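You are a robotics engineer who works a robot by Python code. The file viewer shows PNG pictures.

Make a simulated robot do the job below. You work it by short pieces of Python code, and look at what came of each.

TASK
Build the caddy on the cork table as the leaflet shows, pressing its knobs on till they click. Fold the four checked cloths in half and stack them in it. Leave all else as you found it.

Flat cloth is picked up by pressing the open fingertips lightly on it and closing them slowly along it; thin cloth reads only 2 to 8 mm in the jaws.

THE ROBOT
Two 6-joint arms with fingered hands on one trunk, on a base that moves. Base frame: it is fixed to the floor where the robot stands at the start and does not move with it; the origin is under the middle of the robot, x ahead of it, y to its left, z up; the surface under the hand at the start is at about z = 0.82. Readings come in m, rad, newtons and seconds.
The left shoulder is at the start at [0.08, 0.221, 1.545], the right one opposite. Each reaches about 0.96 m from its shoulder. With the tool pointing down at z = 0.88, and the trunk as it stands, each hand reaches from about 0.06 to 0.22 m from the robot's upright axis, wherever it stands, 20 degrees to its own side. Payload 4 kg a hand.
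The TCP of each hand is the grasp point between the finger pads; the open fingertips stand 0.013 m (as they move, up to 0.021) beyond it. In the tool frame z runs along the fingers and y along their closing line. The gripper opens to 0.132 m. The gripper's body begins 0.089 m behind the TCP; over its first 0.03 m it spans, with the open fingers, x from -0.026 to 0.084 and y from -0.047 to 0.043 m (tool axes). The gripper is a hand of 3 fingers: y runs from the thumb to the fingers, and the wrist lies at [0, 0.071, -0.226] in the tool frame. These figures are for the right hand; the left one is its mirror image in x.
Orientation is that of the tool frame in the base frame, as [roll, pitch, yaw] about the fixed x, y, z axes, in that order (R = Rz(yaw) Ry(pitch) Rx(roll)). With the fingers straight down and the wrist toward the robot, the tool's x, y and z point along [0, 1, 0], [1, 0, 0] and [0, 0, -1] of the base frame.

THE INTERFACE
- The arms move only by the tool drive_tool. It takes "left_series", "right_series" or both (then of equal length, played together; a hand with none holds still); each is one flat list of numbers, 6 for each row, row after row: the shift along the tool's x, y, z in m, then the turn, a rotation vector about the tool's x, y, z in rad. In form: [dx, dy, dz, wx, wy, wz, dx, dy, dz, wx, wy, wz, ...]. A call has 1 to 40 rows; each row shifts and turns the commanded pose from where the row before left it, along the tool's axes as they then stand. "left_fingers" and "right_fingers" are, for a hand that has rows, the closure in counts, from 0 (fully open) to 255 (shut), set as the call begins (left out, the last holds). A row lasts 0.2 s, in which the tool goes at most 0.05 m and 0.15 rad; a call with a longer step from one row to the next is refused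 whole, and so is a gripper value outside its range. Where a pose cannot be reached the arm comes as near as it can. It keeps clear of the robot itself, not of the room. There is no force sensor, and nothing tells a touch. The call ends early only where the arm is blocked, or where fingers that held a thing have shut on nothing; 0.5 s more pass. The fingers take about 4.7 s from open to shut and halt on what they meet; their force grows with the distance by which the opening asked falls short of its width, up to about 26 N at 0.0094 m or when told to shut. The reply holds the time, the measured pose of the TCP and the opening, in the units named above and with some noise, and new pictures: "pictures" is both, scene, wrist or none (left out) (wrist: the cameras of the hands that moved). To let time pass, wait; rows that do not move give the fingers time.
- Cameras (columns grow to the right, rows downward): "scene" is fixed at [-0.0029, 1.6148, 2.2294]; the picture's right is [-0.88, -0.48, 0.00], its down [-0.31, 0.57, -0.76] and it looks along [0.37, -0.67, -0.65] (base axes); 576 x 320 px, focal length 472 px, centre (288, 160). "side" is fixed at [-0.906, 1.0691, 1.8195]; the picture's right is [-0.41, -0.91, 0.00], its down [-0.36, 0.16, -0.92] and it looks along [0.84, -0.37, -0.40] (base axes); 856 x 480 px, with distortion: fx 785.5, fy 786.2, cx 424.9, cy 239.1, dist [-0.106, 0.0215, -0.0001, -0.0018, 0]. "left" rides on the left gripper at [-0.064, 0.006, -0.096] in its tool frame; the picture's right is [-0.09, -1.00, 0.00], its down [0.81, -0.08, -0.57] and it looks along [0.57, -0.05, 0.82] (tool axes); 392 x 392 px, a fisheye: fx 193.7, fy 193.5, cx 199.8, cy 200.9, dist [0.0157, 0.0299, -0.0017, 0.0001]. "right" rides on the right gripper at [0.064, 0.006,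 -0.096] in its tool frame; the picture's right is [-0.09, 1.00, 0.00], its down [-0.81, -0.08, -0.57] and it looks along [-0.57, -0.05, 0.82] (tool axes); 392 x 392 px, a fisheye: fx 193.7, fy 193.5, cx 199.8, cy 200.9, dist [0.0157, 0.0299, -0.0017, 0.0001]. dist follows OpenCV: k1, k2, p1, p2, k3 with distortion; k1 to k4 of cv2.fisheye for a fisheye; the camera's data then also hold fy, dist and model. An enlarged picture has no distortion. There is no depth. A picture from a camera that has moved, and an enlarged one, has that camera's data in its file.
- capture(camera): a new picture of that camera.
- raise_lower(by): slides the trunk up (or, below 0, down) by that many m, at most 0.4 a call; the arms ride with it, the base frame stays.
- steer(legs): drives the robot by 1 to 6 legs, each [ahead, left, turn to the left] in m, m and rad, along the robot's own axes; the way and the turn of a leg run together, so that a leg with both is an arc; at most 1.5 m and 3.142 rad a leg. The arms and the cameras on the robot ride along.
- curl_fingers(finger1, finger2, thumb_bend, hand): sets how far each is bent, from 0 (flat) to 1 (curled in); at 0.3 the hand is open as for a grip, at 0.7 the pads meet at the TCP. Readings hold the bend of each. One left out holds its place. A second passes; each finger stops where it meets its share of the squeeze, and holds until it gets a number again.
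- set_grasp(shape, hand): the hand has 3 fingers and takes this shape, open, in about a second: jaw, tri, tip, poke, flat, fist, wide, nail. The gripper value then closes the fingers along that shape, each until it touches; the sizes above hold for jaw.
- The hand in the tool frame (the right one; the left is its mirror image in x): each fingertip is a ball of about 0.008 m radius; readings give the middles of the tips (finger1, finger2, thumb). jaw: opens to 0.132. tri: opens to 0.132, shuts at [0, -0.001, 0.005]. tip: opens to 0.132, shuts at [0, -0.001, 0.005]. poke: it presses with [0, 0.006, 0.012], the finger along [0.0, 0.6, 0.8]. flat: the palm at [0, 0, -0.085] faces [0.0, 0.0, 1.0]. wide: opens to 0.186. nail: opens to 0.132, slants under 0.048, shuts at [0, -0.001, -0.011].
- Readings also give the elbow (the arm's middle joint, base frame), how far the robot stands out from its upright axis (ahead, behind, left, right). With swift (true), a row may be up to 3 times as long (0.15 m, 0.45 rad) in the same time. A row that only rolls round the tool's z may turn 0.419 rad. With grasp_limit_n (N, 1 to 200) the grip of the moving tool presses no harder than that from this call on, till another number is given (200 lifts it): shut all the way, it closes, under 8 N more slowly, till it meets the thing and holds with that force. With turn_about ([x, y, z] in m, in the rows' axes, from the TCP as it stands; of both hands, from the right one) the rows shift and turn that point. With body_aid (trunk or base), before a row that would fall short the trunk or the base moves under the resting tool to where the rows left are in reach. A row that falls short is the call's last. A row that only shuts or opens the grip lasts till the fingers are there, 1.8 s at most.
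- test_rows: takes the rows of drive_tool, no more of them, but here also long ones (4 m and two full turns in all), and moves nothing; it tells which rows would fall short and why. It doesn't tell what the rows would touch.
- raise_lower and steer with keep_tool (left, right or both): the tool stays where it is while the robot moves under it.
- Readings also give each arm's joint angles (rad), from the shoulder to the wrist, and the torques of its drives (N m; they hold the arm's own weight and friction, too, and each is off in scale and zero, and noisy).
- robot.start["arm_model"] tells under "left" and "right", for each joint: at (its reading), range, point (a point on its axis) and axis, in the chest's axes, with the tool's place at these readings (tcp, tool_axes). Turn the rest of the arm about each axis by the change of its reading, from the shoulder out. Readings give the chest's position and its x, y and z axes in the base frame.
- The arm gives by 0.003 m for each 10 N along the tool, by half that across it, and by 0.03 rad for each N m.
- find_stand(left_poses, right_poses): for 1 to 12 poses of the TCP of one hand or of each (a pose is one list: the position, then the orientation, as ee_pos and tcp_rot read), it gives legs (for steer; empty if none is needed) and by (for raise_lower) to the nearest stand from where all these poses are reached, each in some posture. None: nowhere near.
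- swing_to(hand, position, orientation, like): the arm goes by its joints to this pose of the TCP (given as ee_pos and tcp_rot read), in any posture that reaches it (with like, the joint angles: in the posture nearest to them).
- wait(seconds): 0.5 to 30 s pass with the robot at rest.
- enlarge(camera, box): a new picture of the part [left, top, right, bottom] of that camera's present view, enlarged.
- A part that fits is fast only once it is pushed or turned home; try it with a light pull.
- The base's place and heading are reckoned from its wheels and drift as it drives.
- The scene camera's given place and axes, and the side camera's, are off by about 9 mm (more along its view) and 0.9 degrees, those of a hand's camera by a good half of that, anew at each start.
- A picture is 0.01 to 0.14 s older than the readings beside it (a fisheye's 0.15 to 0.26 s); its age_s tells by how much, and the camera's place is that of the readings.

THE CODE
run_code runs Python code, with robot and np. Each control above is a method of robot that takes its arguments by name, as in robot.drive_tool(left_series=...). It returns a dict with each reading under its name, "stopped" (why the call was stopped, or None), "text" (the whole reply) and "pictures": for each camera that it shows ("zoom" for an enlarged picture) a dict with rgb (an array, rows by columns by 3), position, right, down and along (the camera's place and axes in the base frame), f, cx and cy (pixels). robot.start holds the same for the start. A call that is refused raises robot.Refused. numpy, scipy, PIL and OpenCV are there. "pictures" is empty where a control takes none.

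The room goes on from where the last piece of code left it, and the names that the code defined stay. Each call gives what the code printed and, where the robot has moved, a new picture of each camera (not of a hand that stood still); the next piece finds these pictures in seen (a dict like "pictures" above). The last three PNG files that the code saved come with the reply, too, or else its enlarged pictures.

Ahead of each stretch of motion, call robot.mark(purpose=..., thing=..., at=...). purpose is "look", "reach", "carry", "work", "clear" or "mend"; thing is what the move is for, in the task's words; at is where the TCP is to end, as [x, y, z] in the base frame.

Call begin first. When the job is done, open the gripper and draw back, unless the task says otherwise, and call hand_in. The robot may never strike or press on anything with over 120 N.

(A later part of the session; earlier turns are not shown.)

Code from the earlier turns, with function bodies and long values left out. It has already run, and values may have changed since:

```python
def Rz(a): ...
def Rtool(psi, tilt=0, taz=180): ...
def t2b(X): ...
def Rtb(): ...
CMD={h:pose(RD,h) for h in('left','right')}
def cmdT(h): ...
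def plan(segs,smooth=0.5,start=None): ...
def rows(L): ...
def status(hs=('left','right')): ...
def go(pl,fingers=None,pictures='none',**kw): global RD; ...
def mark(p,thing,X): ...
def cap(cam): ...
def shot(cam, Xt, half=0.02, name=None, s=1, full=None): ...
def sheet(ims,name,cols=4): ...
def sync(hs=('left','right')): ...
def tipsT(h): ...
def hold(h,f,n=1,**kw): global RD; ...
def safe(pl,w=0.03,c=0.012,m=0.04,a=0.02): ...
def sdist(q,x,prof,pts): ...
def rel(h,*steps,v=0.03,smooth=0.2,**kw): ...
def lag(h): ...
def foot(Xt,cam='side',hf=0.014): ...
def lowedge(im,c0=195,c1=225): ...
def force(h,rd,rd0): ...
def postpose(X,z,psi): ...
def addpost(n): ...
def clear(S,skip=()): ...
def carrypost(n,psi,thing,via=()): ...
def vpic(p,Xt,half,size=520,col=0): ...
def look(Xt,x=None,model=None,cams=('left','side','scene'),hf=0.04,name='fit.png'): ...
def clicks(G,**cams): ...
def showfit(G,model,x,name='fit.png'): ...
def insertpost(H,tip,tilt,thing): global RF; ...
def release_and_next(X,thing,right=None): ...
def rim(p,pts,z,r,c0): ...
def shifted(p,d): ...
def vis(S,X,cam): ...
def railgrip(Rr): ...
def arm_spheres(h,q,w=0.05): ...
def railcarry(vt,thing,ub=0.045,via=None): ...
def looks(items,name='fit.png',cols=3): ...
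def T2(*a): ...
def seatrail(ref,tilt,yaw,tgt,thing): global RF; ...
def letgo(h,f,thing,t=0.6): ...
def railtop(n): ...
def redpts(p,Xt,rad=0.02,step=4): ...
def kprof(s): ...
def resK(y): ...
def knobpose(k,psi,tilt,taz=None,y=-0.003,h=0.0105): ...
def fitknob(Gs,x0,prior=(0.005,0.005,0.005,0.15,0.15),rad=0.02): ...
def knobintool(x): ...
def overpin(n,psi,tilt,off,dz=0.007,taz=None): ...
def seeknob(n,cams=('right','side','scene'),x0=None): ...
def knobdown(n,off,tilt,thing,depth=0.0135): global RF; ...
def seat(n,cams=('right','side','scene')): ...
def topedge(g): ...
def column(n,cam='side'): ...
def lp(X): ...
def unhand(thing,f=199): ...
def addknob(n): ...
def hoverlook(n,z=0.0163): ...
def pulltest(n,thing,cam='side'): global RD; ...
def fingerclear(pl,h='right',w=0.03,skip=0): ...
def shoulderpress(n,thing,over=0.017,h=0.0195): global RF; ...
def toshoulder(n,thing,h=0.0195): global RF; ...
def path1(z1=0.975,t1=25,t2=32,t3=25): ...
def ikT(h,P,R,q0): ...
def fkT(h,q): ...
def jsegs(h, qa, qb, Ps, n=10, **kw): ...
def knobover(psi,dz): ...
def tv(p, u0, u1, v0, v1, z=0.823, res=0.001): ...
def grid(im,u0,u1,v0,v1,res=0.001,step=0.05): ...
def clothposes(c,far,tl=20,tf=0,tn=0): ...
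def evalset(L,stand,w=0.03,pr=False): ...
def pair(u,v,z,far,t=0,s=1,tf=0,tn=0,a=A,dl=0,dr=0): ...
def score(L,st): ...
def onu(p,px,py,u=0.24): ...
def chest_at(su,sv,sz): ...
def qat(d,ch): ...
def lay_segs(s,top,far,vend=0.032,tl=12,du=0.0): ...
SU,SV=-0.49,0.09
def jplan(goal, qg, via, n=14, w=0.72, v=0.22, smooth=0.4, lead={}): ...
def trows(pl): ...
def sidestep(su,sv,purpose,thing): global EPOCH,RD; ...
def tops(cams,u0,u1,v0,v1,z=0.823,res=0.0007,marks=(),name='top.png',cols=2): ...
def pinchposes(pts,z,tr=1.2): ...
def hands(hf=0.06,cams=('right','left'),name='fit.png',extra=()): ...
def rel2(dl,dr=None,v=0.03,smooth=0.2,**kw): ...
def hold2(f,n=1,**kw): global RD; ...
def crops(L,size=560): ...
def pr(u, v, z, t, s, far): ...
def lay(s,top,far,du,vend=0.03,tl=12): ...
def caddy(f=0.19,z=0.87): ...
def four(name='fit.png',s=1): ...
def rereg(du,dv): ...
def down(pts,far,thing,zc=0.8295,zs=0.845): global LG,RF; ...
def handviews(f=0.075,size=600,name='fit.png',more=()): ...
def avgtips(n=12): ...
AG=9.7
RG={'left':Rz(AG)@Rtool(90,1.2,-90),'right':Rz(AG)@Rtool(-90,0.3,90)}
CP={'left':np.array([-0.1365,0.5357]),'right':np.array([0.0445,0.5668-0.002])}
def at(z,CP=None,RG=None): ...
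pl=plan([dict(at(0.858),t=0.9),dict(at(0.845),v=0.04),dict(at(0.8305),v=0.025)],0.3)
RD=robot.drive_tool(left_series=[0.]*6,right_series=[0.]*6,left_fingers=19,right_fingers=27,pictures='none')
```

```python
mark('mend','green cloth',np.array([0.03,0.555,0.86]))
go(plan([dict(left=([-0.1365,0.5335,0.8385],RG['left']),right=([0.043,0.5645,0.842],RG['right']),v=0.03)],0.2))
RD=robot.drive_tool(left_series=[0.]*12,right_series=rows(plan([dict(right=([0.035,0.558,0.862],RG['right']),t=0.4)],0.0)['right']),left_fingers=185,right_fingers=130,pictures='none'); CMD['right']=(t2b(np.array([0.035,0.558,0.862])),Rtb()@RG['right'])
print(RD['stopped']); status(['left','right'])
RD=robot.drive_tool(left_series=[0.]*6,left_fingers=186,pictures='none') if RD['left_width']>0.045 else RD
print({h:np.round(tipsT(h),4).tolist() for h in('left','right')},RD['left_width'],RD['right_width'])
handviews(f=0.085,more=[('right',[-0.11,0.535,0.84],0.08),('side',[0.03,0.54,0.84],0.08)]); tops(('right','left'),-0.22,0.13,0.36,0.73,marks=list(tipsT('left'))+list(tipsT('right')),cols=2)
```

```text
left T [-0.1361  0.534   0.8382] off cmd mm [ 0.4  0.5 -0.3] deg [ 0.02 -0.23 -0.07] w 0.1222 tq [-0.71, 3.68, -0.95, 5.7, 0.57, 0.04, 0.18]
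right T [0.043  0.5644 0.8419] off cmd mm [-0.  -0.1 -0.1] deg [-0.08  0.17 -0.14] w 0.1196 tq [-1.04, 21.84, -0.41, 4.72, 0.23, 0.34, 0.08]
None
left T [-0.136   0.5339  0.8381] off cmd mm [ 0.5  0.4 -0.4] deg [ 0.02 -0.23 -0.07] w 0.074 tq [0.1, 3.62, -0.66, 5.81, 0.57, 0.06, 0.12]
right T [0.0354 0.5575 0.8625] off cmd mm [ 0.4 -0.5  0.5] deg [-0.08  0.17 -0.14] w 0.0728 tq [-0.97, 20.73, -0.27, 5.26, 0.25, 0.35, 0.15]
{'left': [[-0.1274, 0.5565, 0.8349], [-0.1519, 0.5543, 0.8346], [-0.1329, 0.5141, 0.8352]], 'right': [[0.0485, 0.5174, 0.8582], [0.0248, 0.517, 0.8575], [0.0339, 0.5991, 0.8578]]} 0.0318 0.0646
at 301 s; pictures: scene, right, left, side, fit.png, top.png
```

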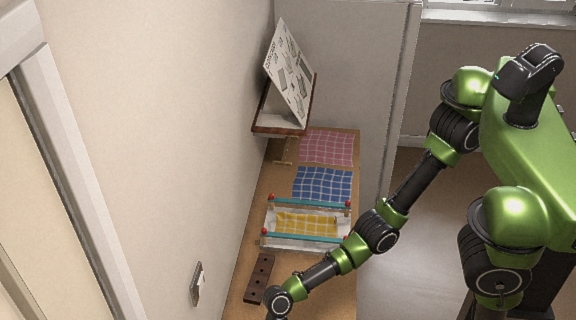

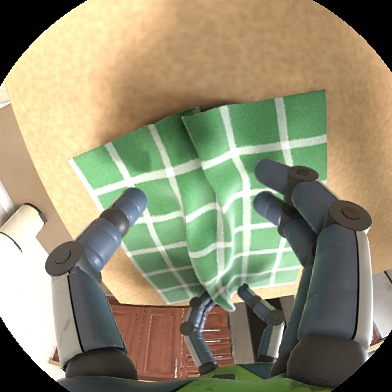

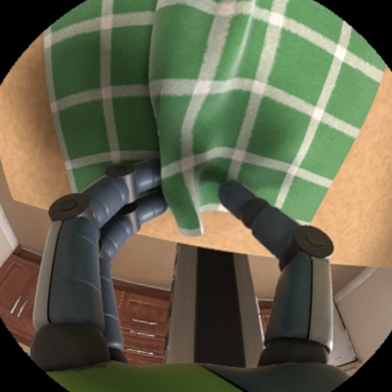

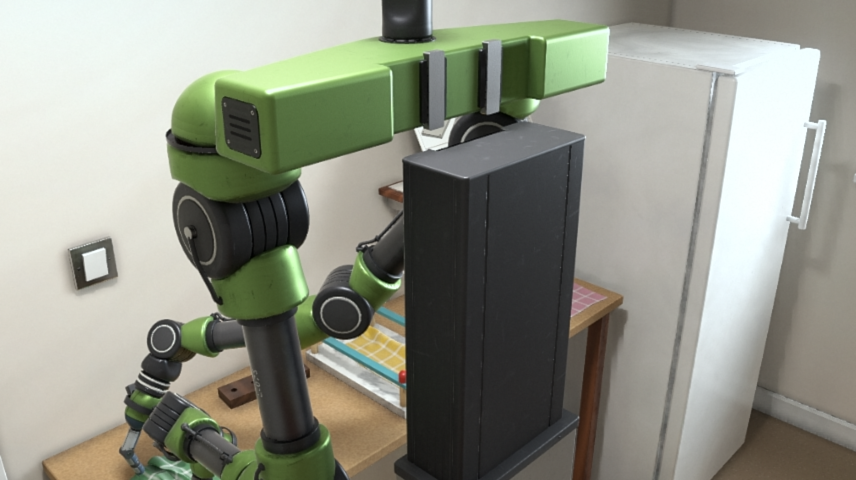

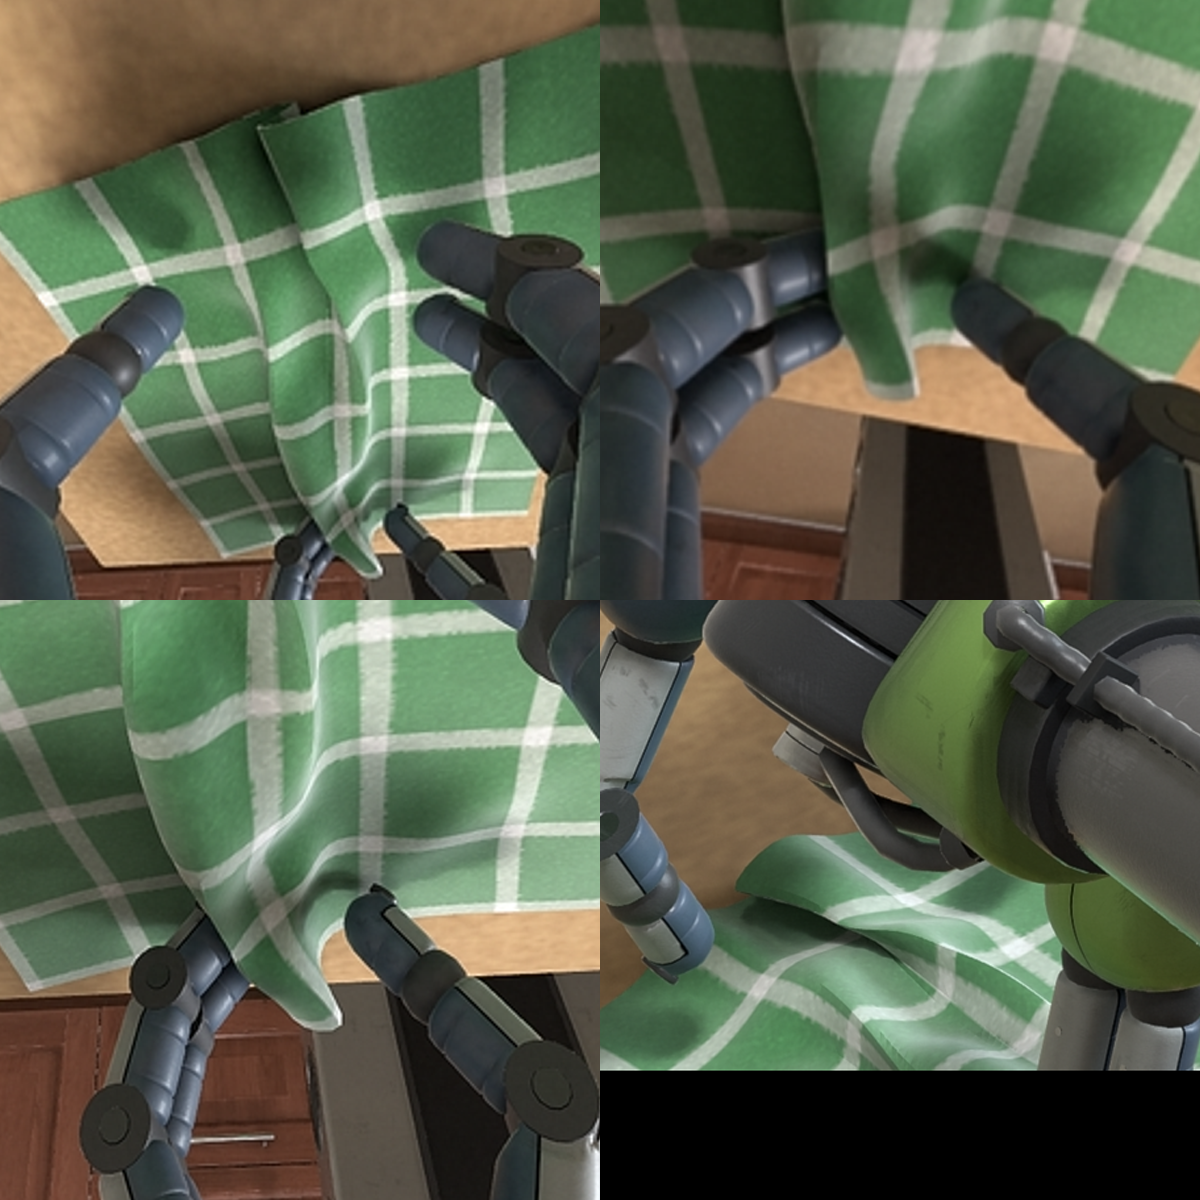

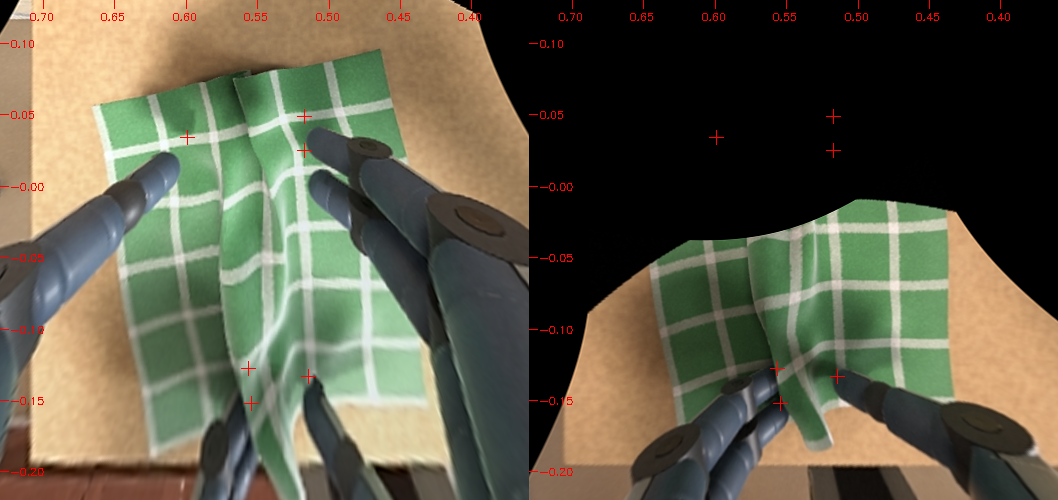

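```python
mark('work','green cloth (pinch)',cmdT('left')[0]-[0,0,0.003])
rel('left',[0,0.001,-0.003],v=0.02); hold('left',255,n=2,grasp_limit_n=10)
print({h:np.round(tipsT(h),4).tolist() for h in('left','right')})
handviews(f=0.085,more=[('right',[-0.11,0.535,0.84],0.08),('side',[0.03,0.54,0.84],0.08)]); tops(('right','left'),-0.22,0.13,0.36,0.73,marks=list(tipsT('left'))+list(tipsT('right')),cols=2)
```

```text
left T [-0.1362  0.5353  0.8357] off cmd mm [0.3 0.8 0.2] deg [-0.04 -0.24 -0.07] w 0.0368 tq [0.84, 2.41, -0.42, 5.22, 0.48, -0.07, -0.01]
left T [-0.1358  0.5366  0.836 ] off cmd mm [0.7 2.1 0.5] deg [ 0.13 -0.21 -0.07] w 0.0 tq [-0.2, 1.65, -1.23, 5.19, 1.01, 0.0, 0.1]
[[-0.0125, 0.0099, 0.0064], [0.0117, 0.0105, 0.0062], [0.0003, -0.0054, 0.0046]] [0.68, 0.68, 0.7] 304.9
{'left': [[-0.1251, 0.5486, 0.8299], [-0.1491, 0.5451, 0.83], [-0.1352, 0.5313, 0.8313]], 'right': [[0.0486, 0.5176, 0.8582], [0.0249, 0.5172, 0.8575], [0.034, 0.5992, 0.8578]]}
at 305 s; pictures: scene, left, side, fit.png, top.png
```

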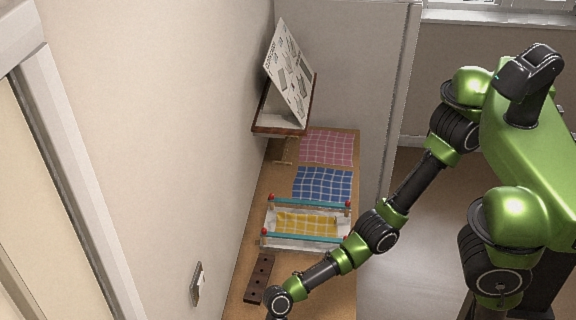

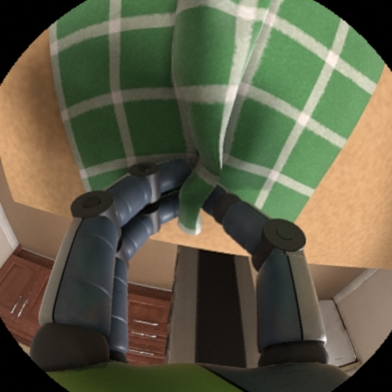

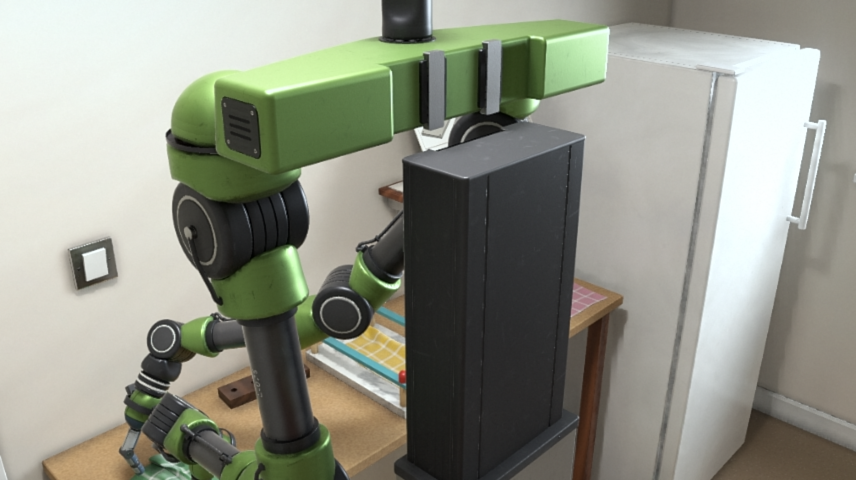

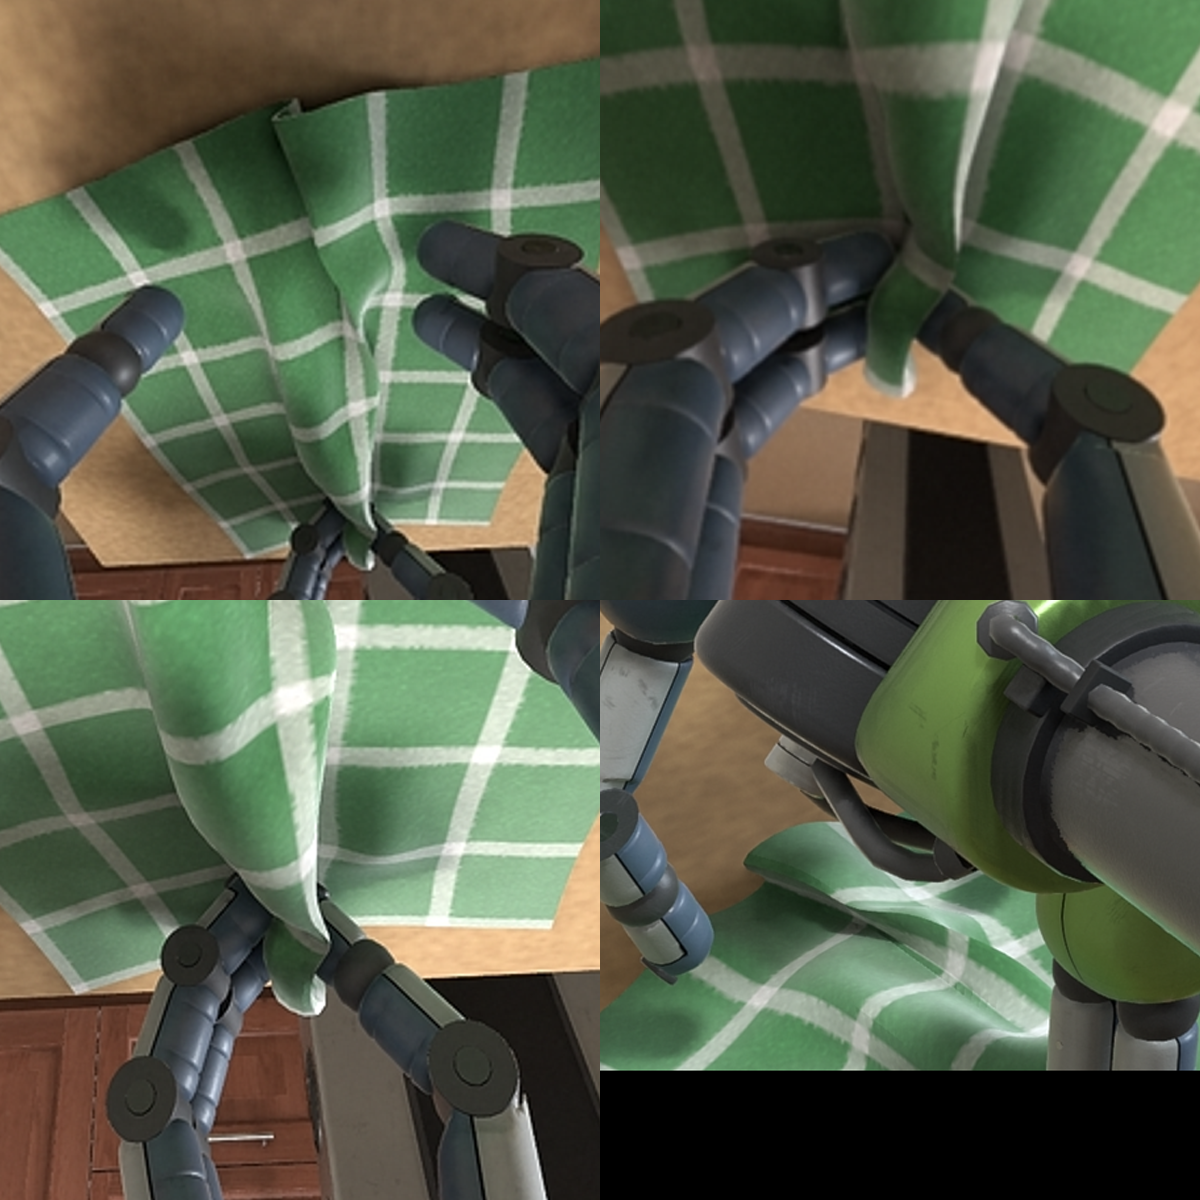

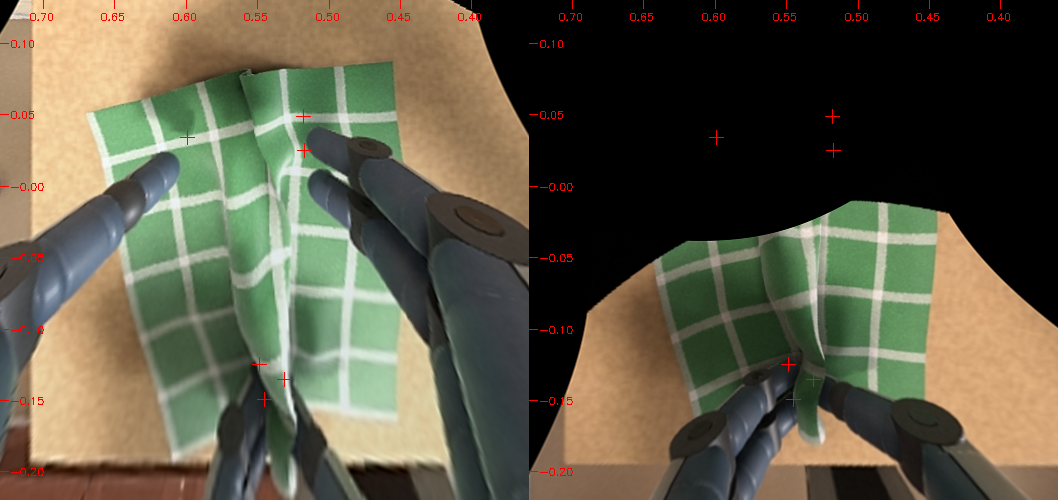

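```python
Rr=Rz(4)@Rtool(-90,0.5,90); Pt=np.array([0.037,0.5575,0.8345]); mark('mend','green cloth',Pt)
pl=plan([dict(right=(np.r_[Pt[:2],0.852],Rr),t=0.6),dict(right=(Pt,Rr),v=0.03)],0.2)
if safe(pl,0.046):
    go(pl,fingers={'right':166},grasp_limit_n=10); print(np.round(tipsT('right'),4).tolist())
    LG_=(('right',[0.045,0.5575,0.83],0.085),('side',[0.035,0.555,0.84],0.07))
    a=crops(LG_,600); t1=tv(cap('right'),-0.1,0.11,0.43,0.69,res=0.00035)
    hold('right',210); sheet(a+[grid(t1,-0.1,0.11,0.43,0.69,0.00035)]+crops(LG_,600)+[grid(tv(cap('right'),-0.1,0.11,0.43,0.69,res=0.00035),-0.1,0.11,0.43,0.69,0.00035)],'fit.png',3); print(np.round(tipsT('right'),4).tolist())
```

```text
right rows 7 margin (0.48, 'j', 4, 7) clear (0.09, 'table', 18, 7) err 0 dq 0.06 end [-0.63  0.68  0.51  0.74 -0.93  1.75]
between arms (0.041, 22, 21, 6)
right T [0.037  0.5572 0.8348] off cmd mm [ 0.  -0.3  0.3] deg [-0.13  0.28 -0.08] w 0.0468 tq [-1.11, 20.38, -0.34, 4.63, 0.32, 0.46, 0.04]
[[0.0515, 0.5268, 0.8305], [0.0271, 0.5255, 0.8302], [0.0353, 0.5877, 0.8306]]
right T [0.0368 0.5573 0.8346] off cmd mm [-0.2 -0.2  0.1] deg [-0.13  0.28 -0.08] w 0.0238 tq [-0.99, 20.67, -0.37, 4.96, 0.12, 0.31, 0.12]
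[[0.0116, 0.0154, 0.0034], [-0.0134, 0.0146, 0.003], [0.0002, -0.0139, 0.0009]] [0.66, 0.67, 0.64] 307.8
[[0.0495, 0.5427, 0.8313], [0.0245, 0.5418, 0.8318], [0.0361, 0.5712, 0.8336]]
at 308 s; pictures: scene, right, side
```

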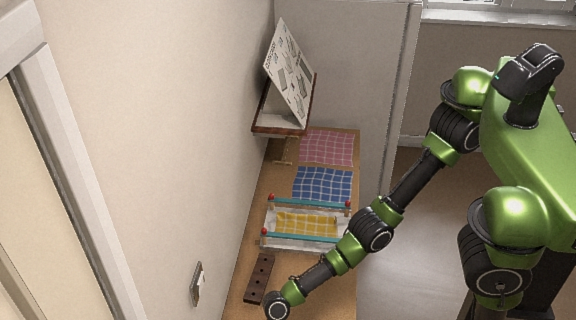

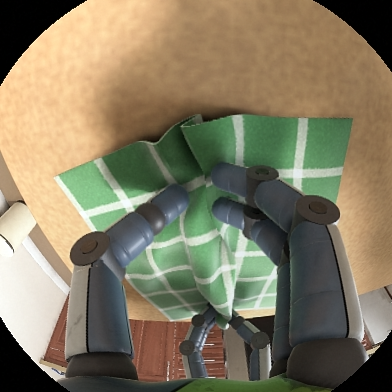

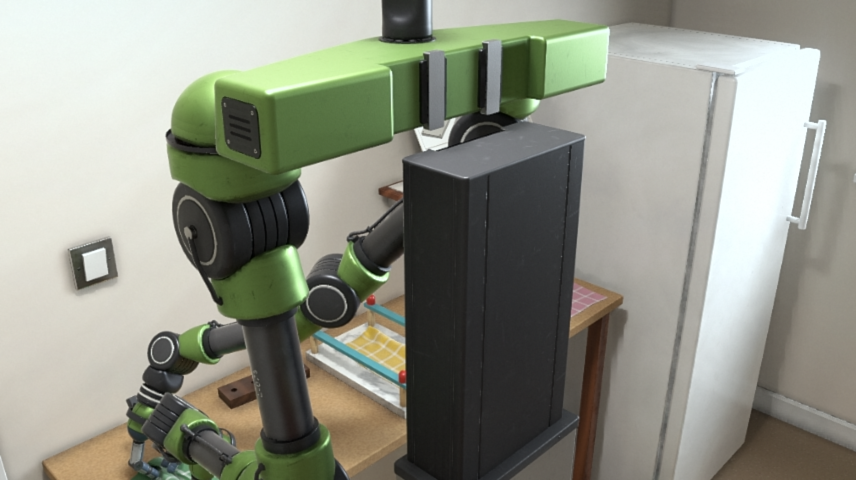

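```python
t=grid(tv(cap('right'),-0.1,0.11,0.43,0.69,res=0.00035),-0.1,0.11,0.43,0.69,0.00035)
sheet(a+crops(LG_,600),'fit.png',2); sheet([grid(t1,-0.1,0.11,0.43,0.69,0.00035),t],'top.png',2)
```

```text
at 308 s; pictures: fit.png, top.png
```

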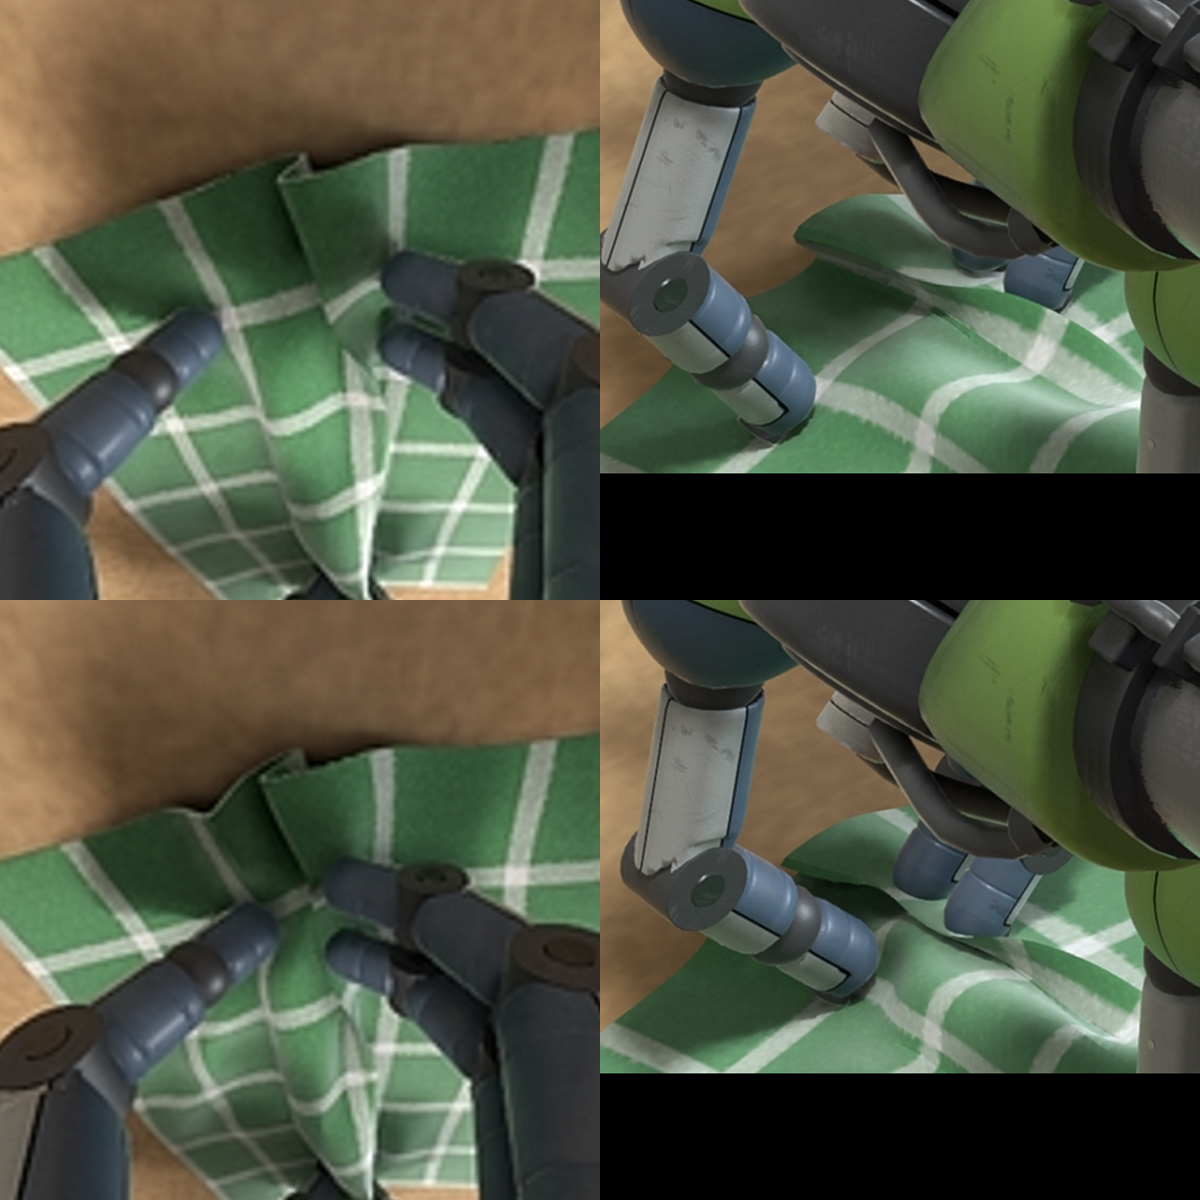

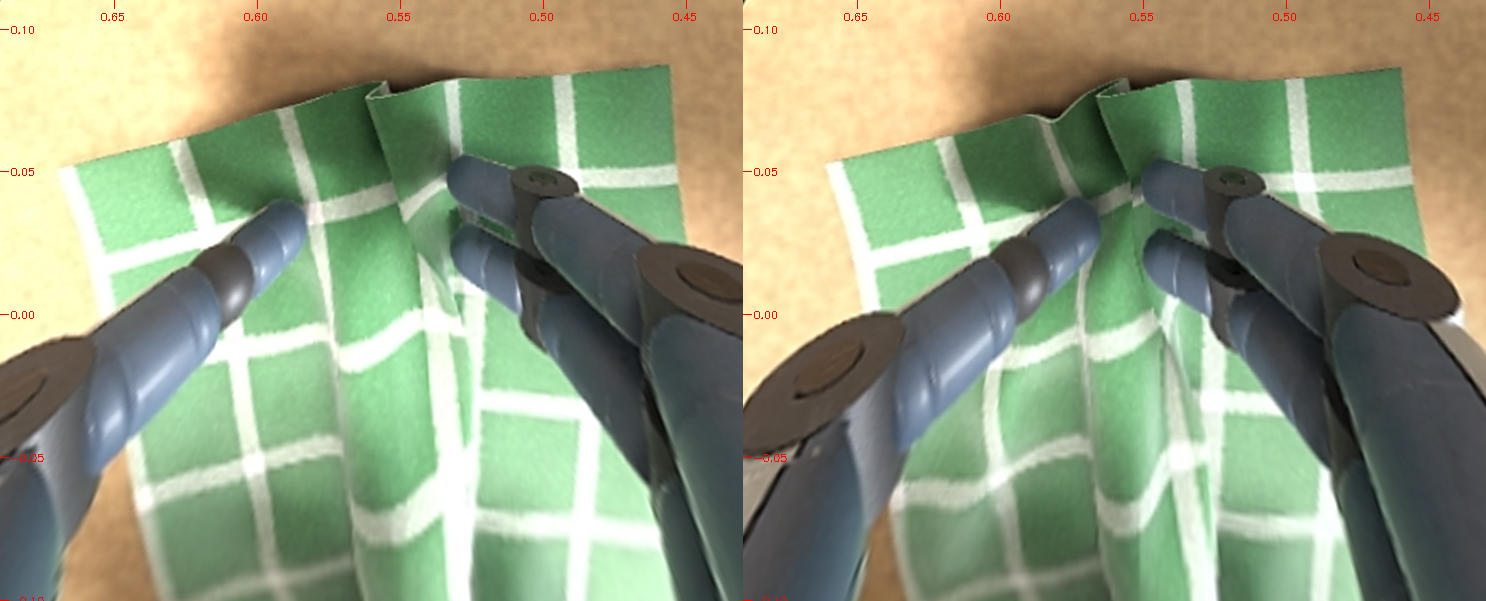

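```python
Rr=Rz(4)@Rtool(-90,3.0,90); P,_=cmdT('right'); mark('work','green cloth (pinch)',P+[0.001,-0.017,-0.003])
go(plan([dict(right=(P+[0.0005,-0.009,-0.0005],Rr),t=0.4),dict(right=(P+[0.0005,-0.009,-0.003],Rr),t=0.2)],0.1)); print(np.round(tipsT('right'),4).tolist())
a=crops(LG_,600)
go(plan([dict(right=(P+[0.001,-0.017,-0.0035],Rr),t=0.7),dict(right=(None,None),t=0.5)],0.1),fingers={'right':255}); print(np.round(tipsT('right'),4).tolist(),RD['right_fingertips'])
sheet(a+crops(LG_,600),'fit.png',2); sheet([grid(tv(cap('right'),-0.1,0.11,0.43,0.69,res=0.00035),-0.1,0.11,0.43,0.69,0.00035)],'top.png',1)
```

```text
right T [0.0378 0.5511 0.8354] off cmd mm [0.3 2.6 3.9] deg [ 0.39  0.03 -0.02] w 0.0174 tq [0.75, 16.03, -0.33, 1.73, -0.84, 0.35, -0.03]
[[0.0512, 0.5357, 0.8312], [0.0271, 0.5345, 0.8308], [0.0366, 0.5691, 0.83]]
right T [0.0384 0.541  0.8324] off cmd mm [0.4 0.5 1.4] deg [-0.02  0.11 -0.02] w 0.0084 tq [-0.11, 18.47, -0.34, 3.72, -0.35, 0.53, 0.02]
[[0.0518, 0.5337, 0.8295], [0.027, 0.5325, 0.8296], [0.0376, 0.5492, 0.8312]] [[0.0128, 0.0081, 0.0033], [-0.012, 0.0076, 0.0032], [-0.0002, -0.0083, 0.0008]]
at 311 s; pictures: scene, right, side, fit.png, top.png
```

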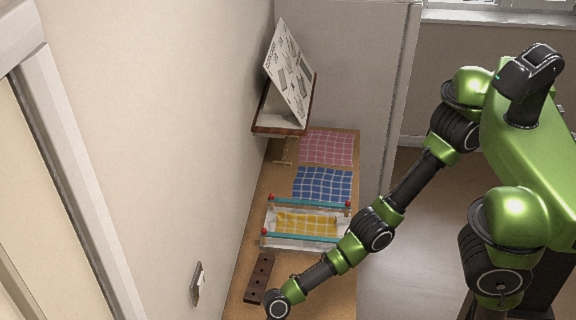

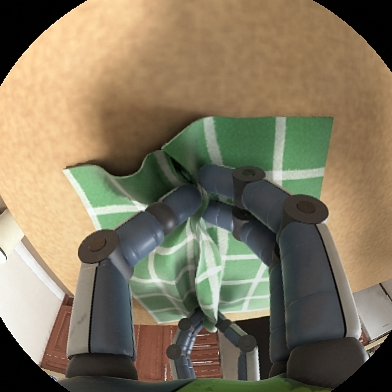

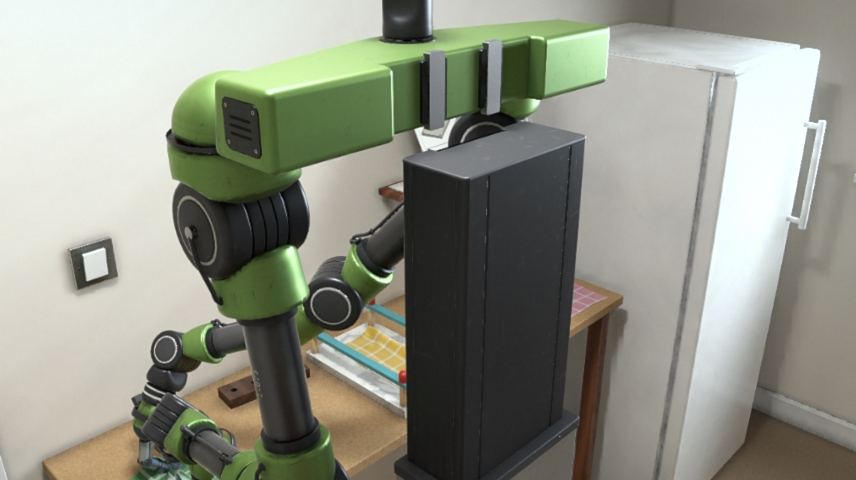

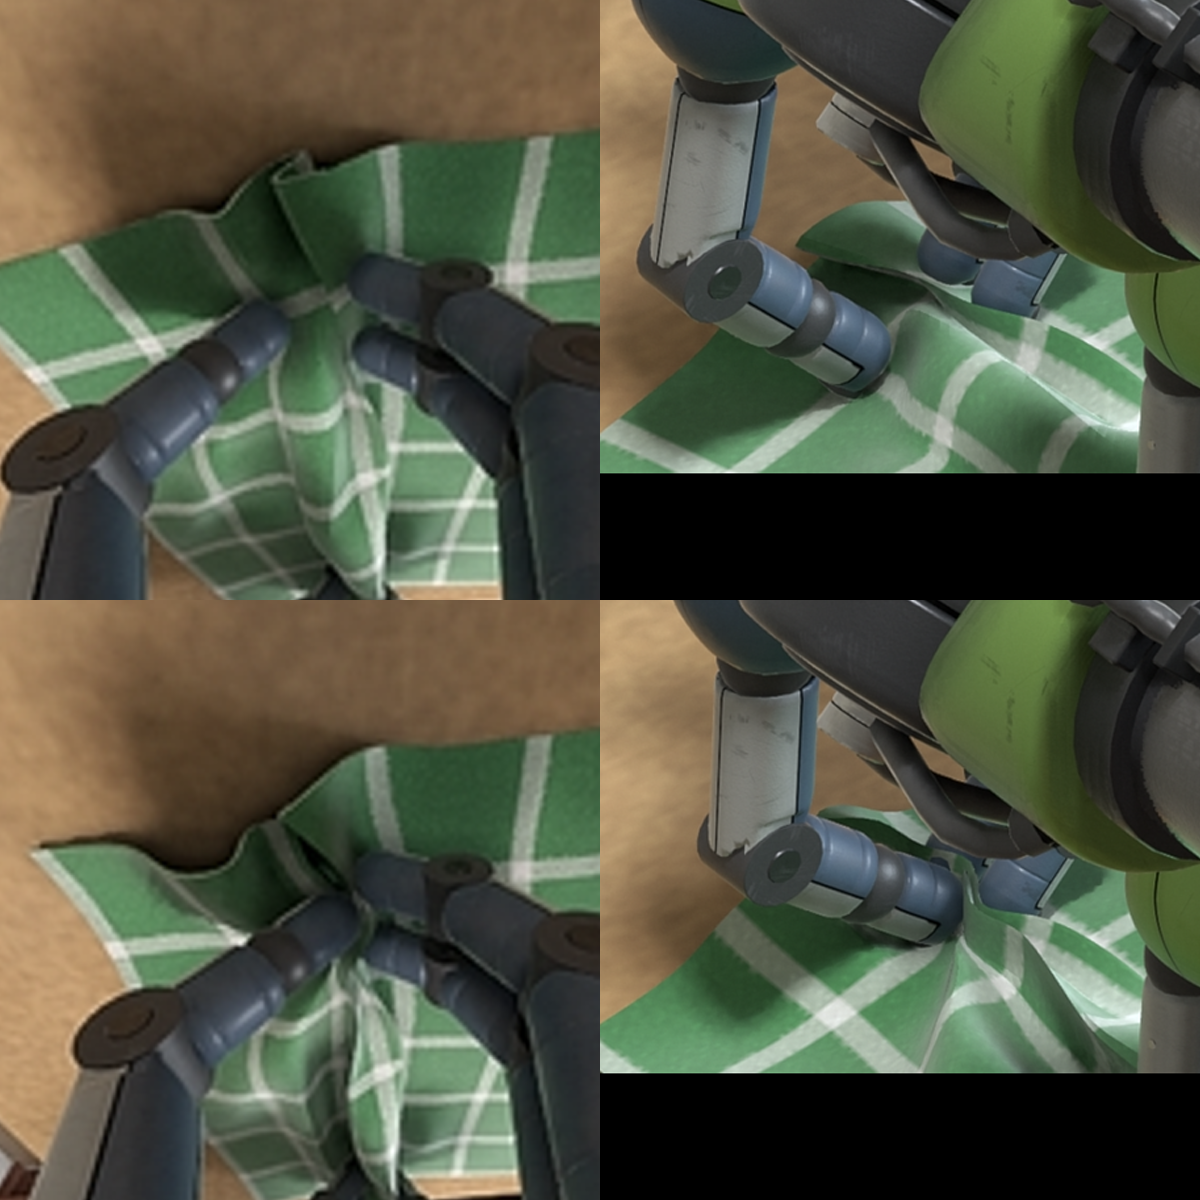

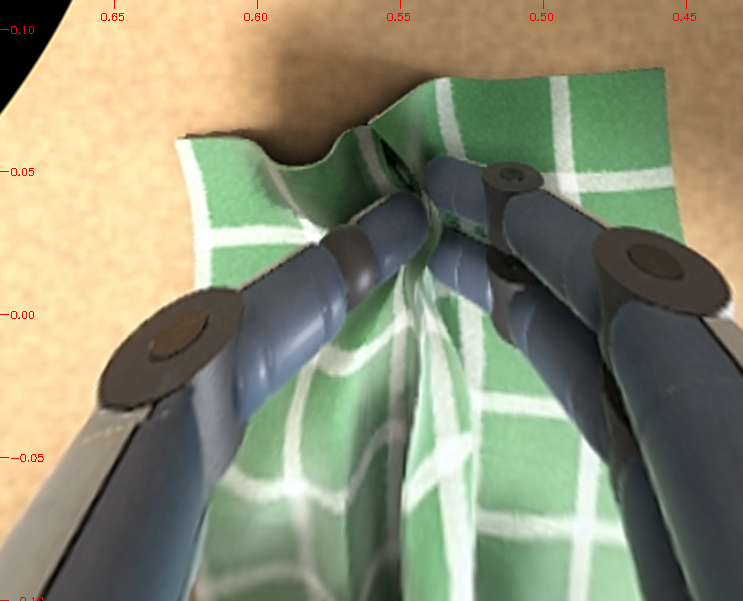

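```python
Pl,Rl=cmdT('left'); Pr,Rr=cmdT('right'); mark('work','green cloth (fold)',[0.04,0.535,0.95])
pl=plan([dict(left=(Pl+[0,0,0.022],Rl),right=(Pr+[0,0,0.025],Rr),v=0.04),dict(left=([-0.138,0.535,0.95],Rtool(90)),right=([0.04,0.535,0.95],Rtool(-90)),v=0.08)],0.4)
if safe(pl,0.01): go(pl)
print(RD['left_fingertips'],RD['right_fingertips'])
sheet(crops((('side',[-0.04,0.535,0.9],0.16),('right',[0.05,0.535,0.92],0.1),('left',[-0.11,0.535,0.92],0.1),('right',[-0.09,0.535,0.93],0.09)),700),'fit.png',2)
```

```text
left rows 12 margin (0.2, 'j', 6, 12) clear (0.091, 'table', 18, 0) err 0 dq 0.05 end [ 0.04 -0.26  2.11  0.72 -1.81  1.72]
right rows 12 margin (0.51, 'j', 4, 0) clear (0.086, 'table', 19, 0) err 0 dq 0.08 end [-0.6   0.49  1.19  0.59 -1.29  2.11]
between arms (0.039, 22, 21, 0)
left T [-0.1374  0.5361  0.9492] off cmd mm [ 0.6  1.1 -0.8] deg [ 0.32 -0.17  0.06] w 0.0 tq [-0.12, 3.3, -0.34, 6.75, 0.65, -0.19, 0.23]
right T [0.0402 0.5346 0.9504] off cmd mm [ 0.2 -0.4  0.4] deg [-0.09  0.17  0.25] w 0.0072 tq [-0.53, 19.44, -0.34, 6.3, 0.2, 0.6, 0.05]
[[-0.0125, 0.0099, 0.0064], [0.0131, 0.0106, 0.0064], [0.0003, -0.0054, 0.0046]] [[0.012, 0.0072, 0.0037], [-0.012, 0.0076, 0.0032], [0.0, -0.0073, 0.0012]]
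at 315 s; pictures: scene, right, left, side, fit.png
```

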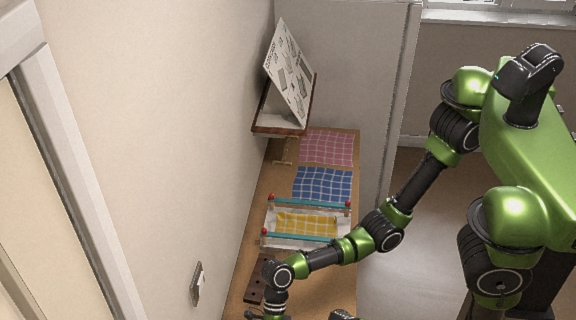

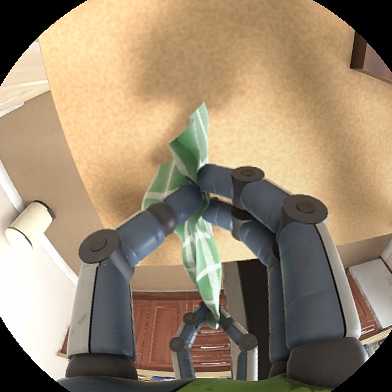

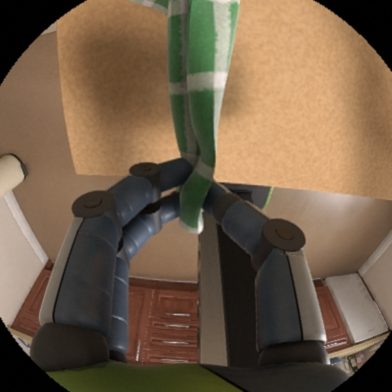

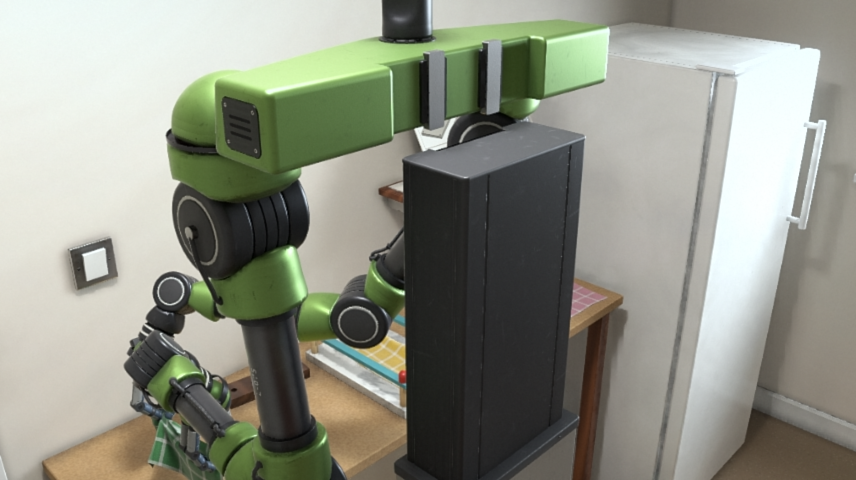

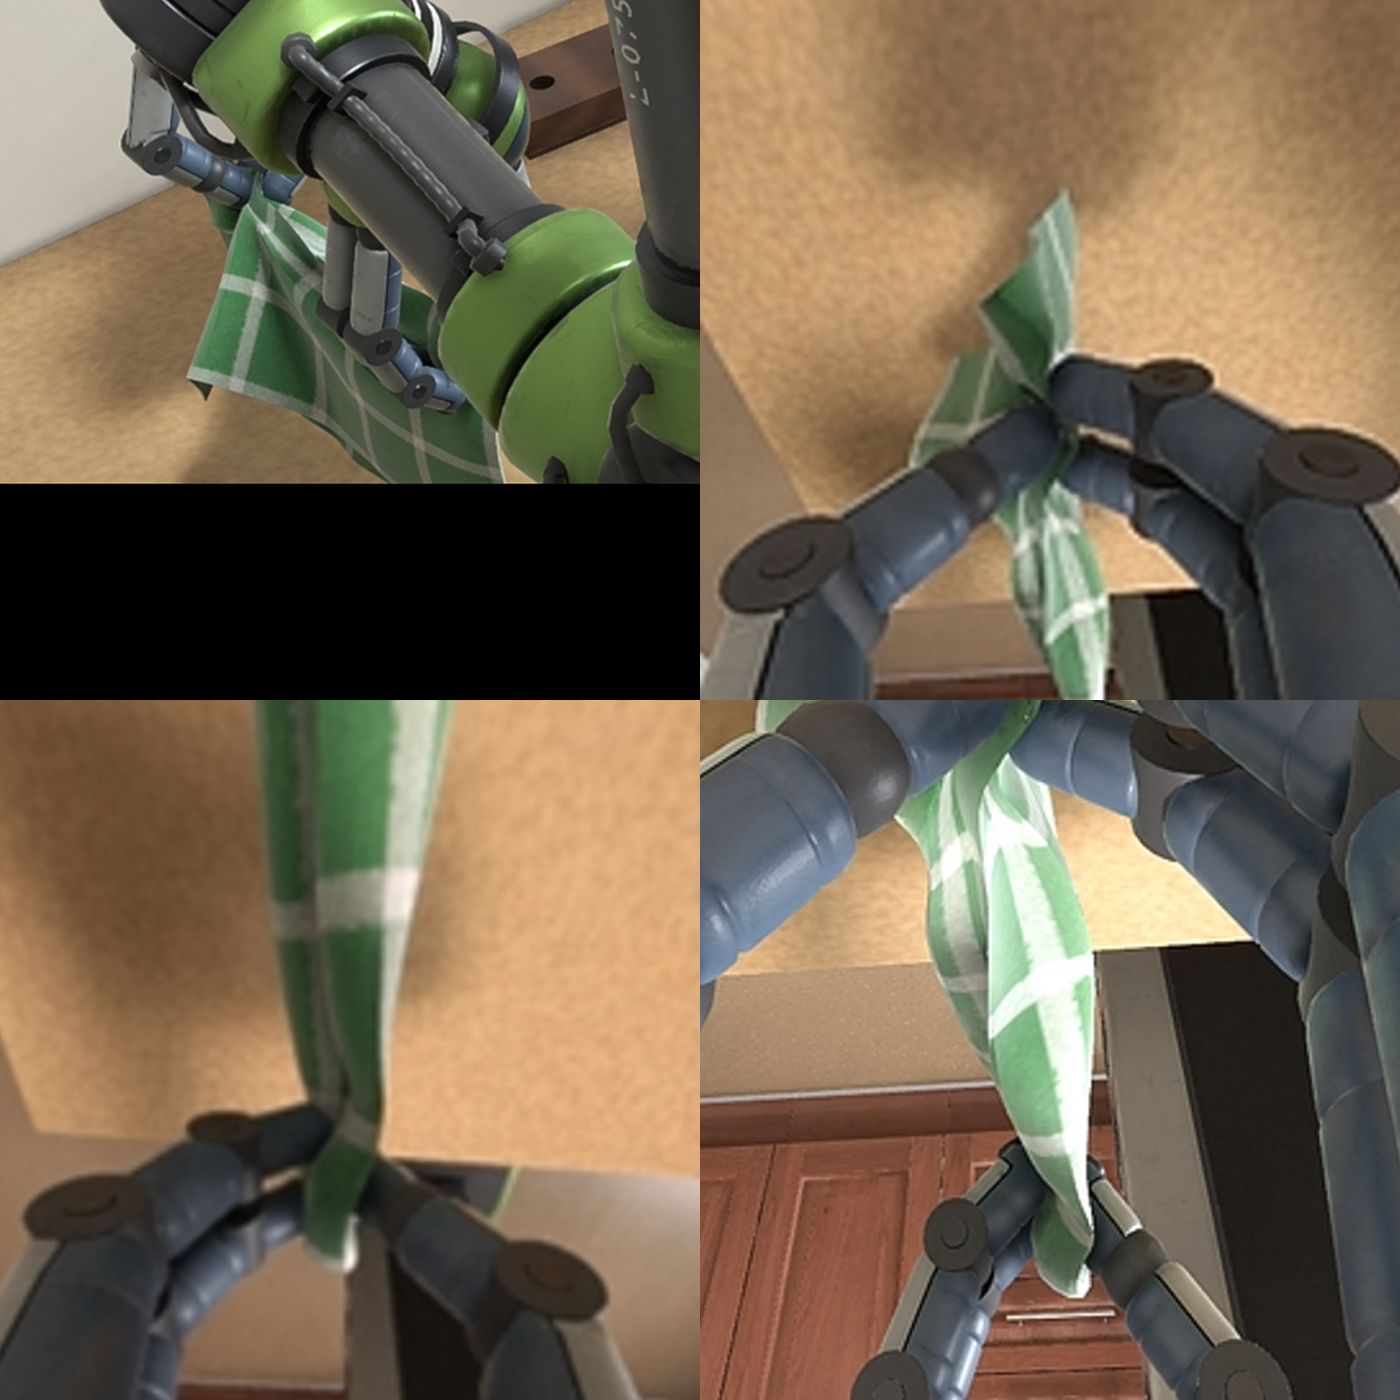

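```python
sidestep(SU,0.085,'carry','green cloth')
X=np.array([-0.04,0.25,0.9]); G={}
def pairview(X,f=0.16,size=780):
    global G; G={}
    for i,c in enumerate(('side','scene')):
        g=shot(c,np.array(X),f*1.1,s=1 if c=='side' else 2); G[c]=vpic(g,np.array(X),f,size,i); G[c]['row']=0
    sheet([G[c]['rgb'] for c in G],'fit.png',2)
pairview(X)
```

```text
None 318.2
[-0.4894  0.0949  1.4902] -0.12
left T [-0.1357  0.2552  0.9495] off cmd mm [ 0.3  1.5 -0.4] deg [ 0.01 -0.11  0.04] w 0.0 tq [0.4, 2.85, -1.03, 6.07, 0.49, -0.18, 0.14]
right T [0.042  0.253  0.9501] off cmd mm [ 0.  -0.7  0.2] deg [-0.06  0.29  0.24] w 0.0072 tq [-0.81, 20.0, -0.35, 5.97, 0.15, 0.68, 0.04]
at 318 s; pictures: scene, right, left, side, fit.png
```

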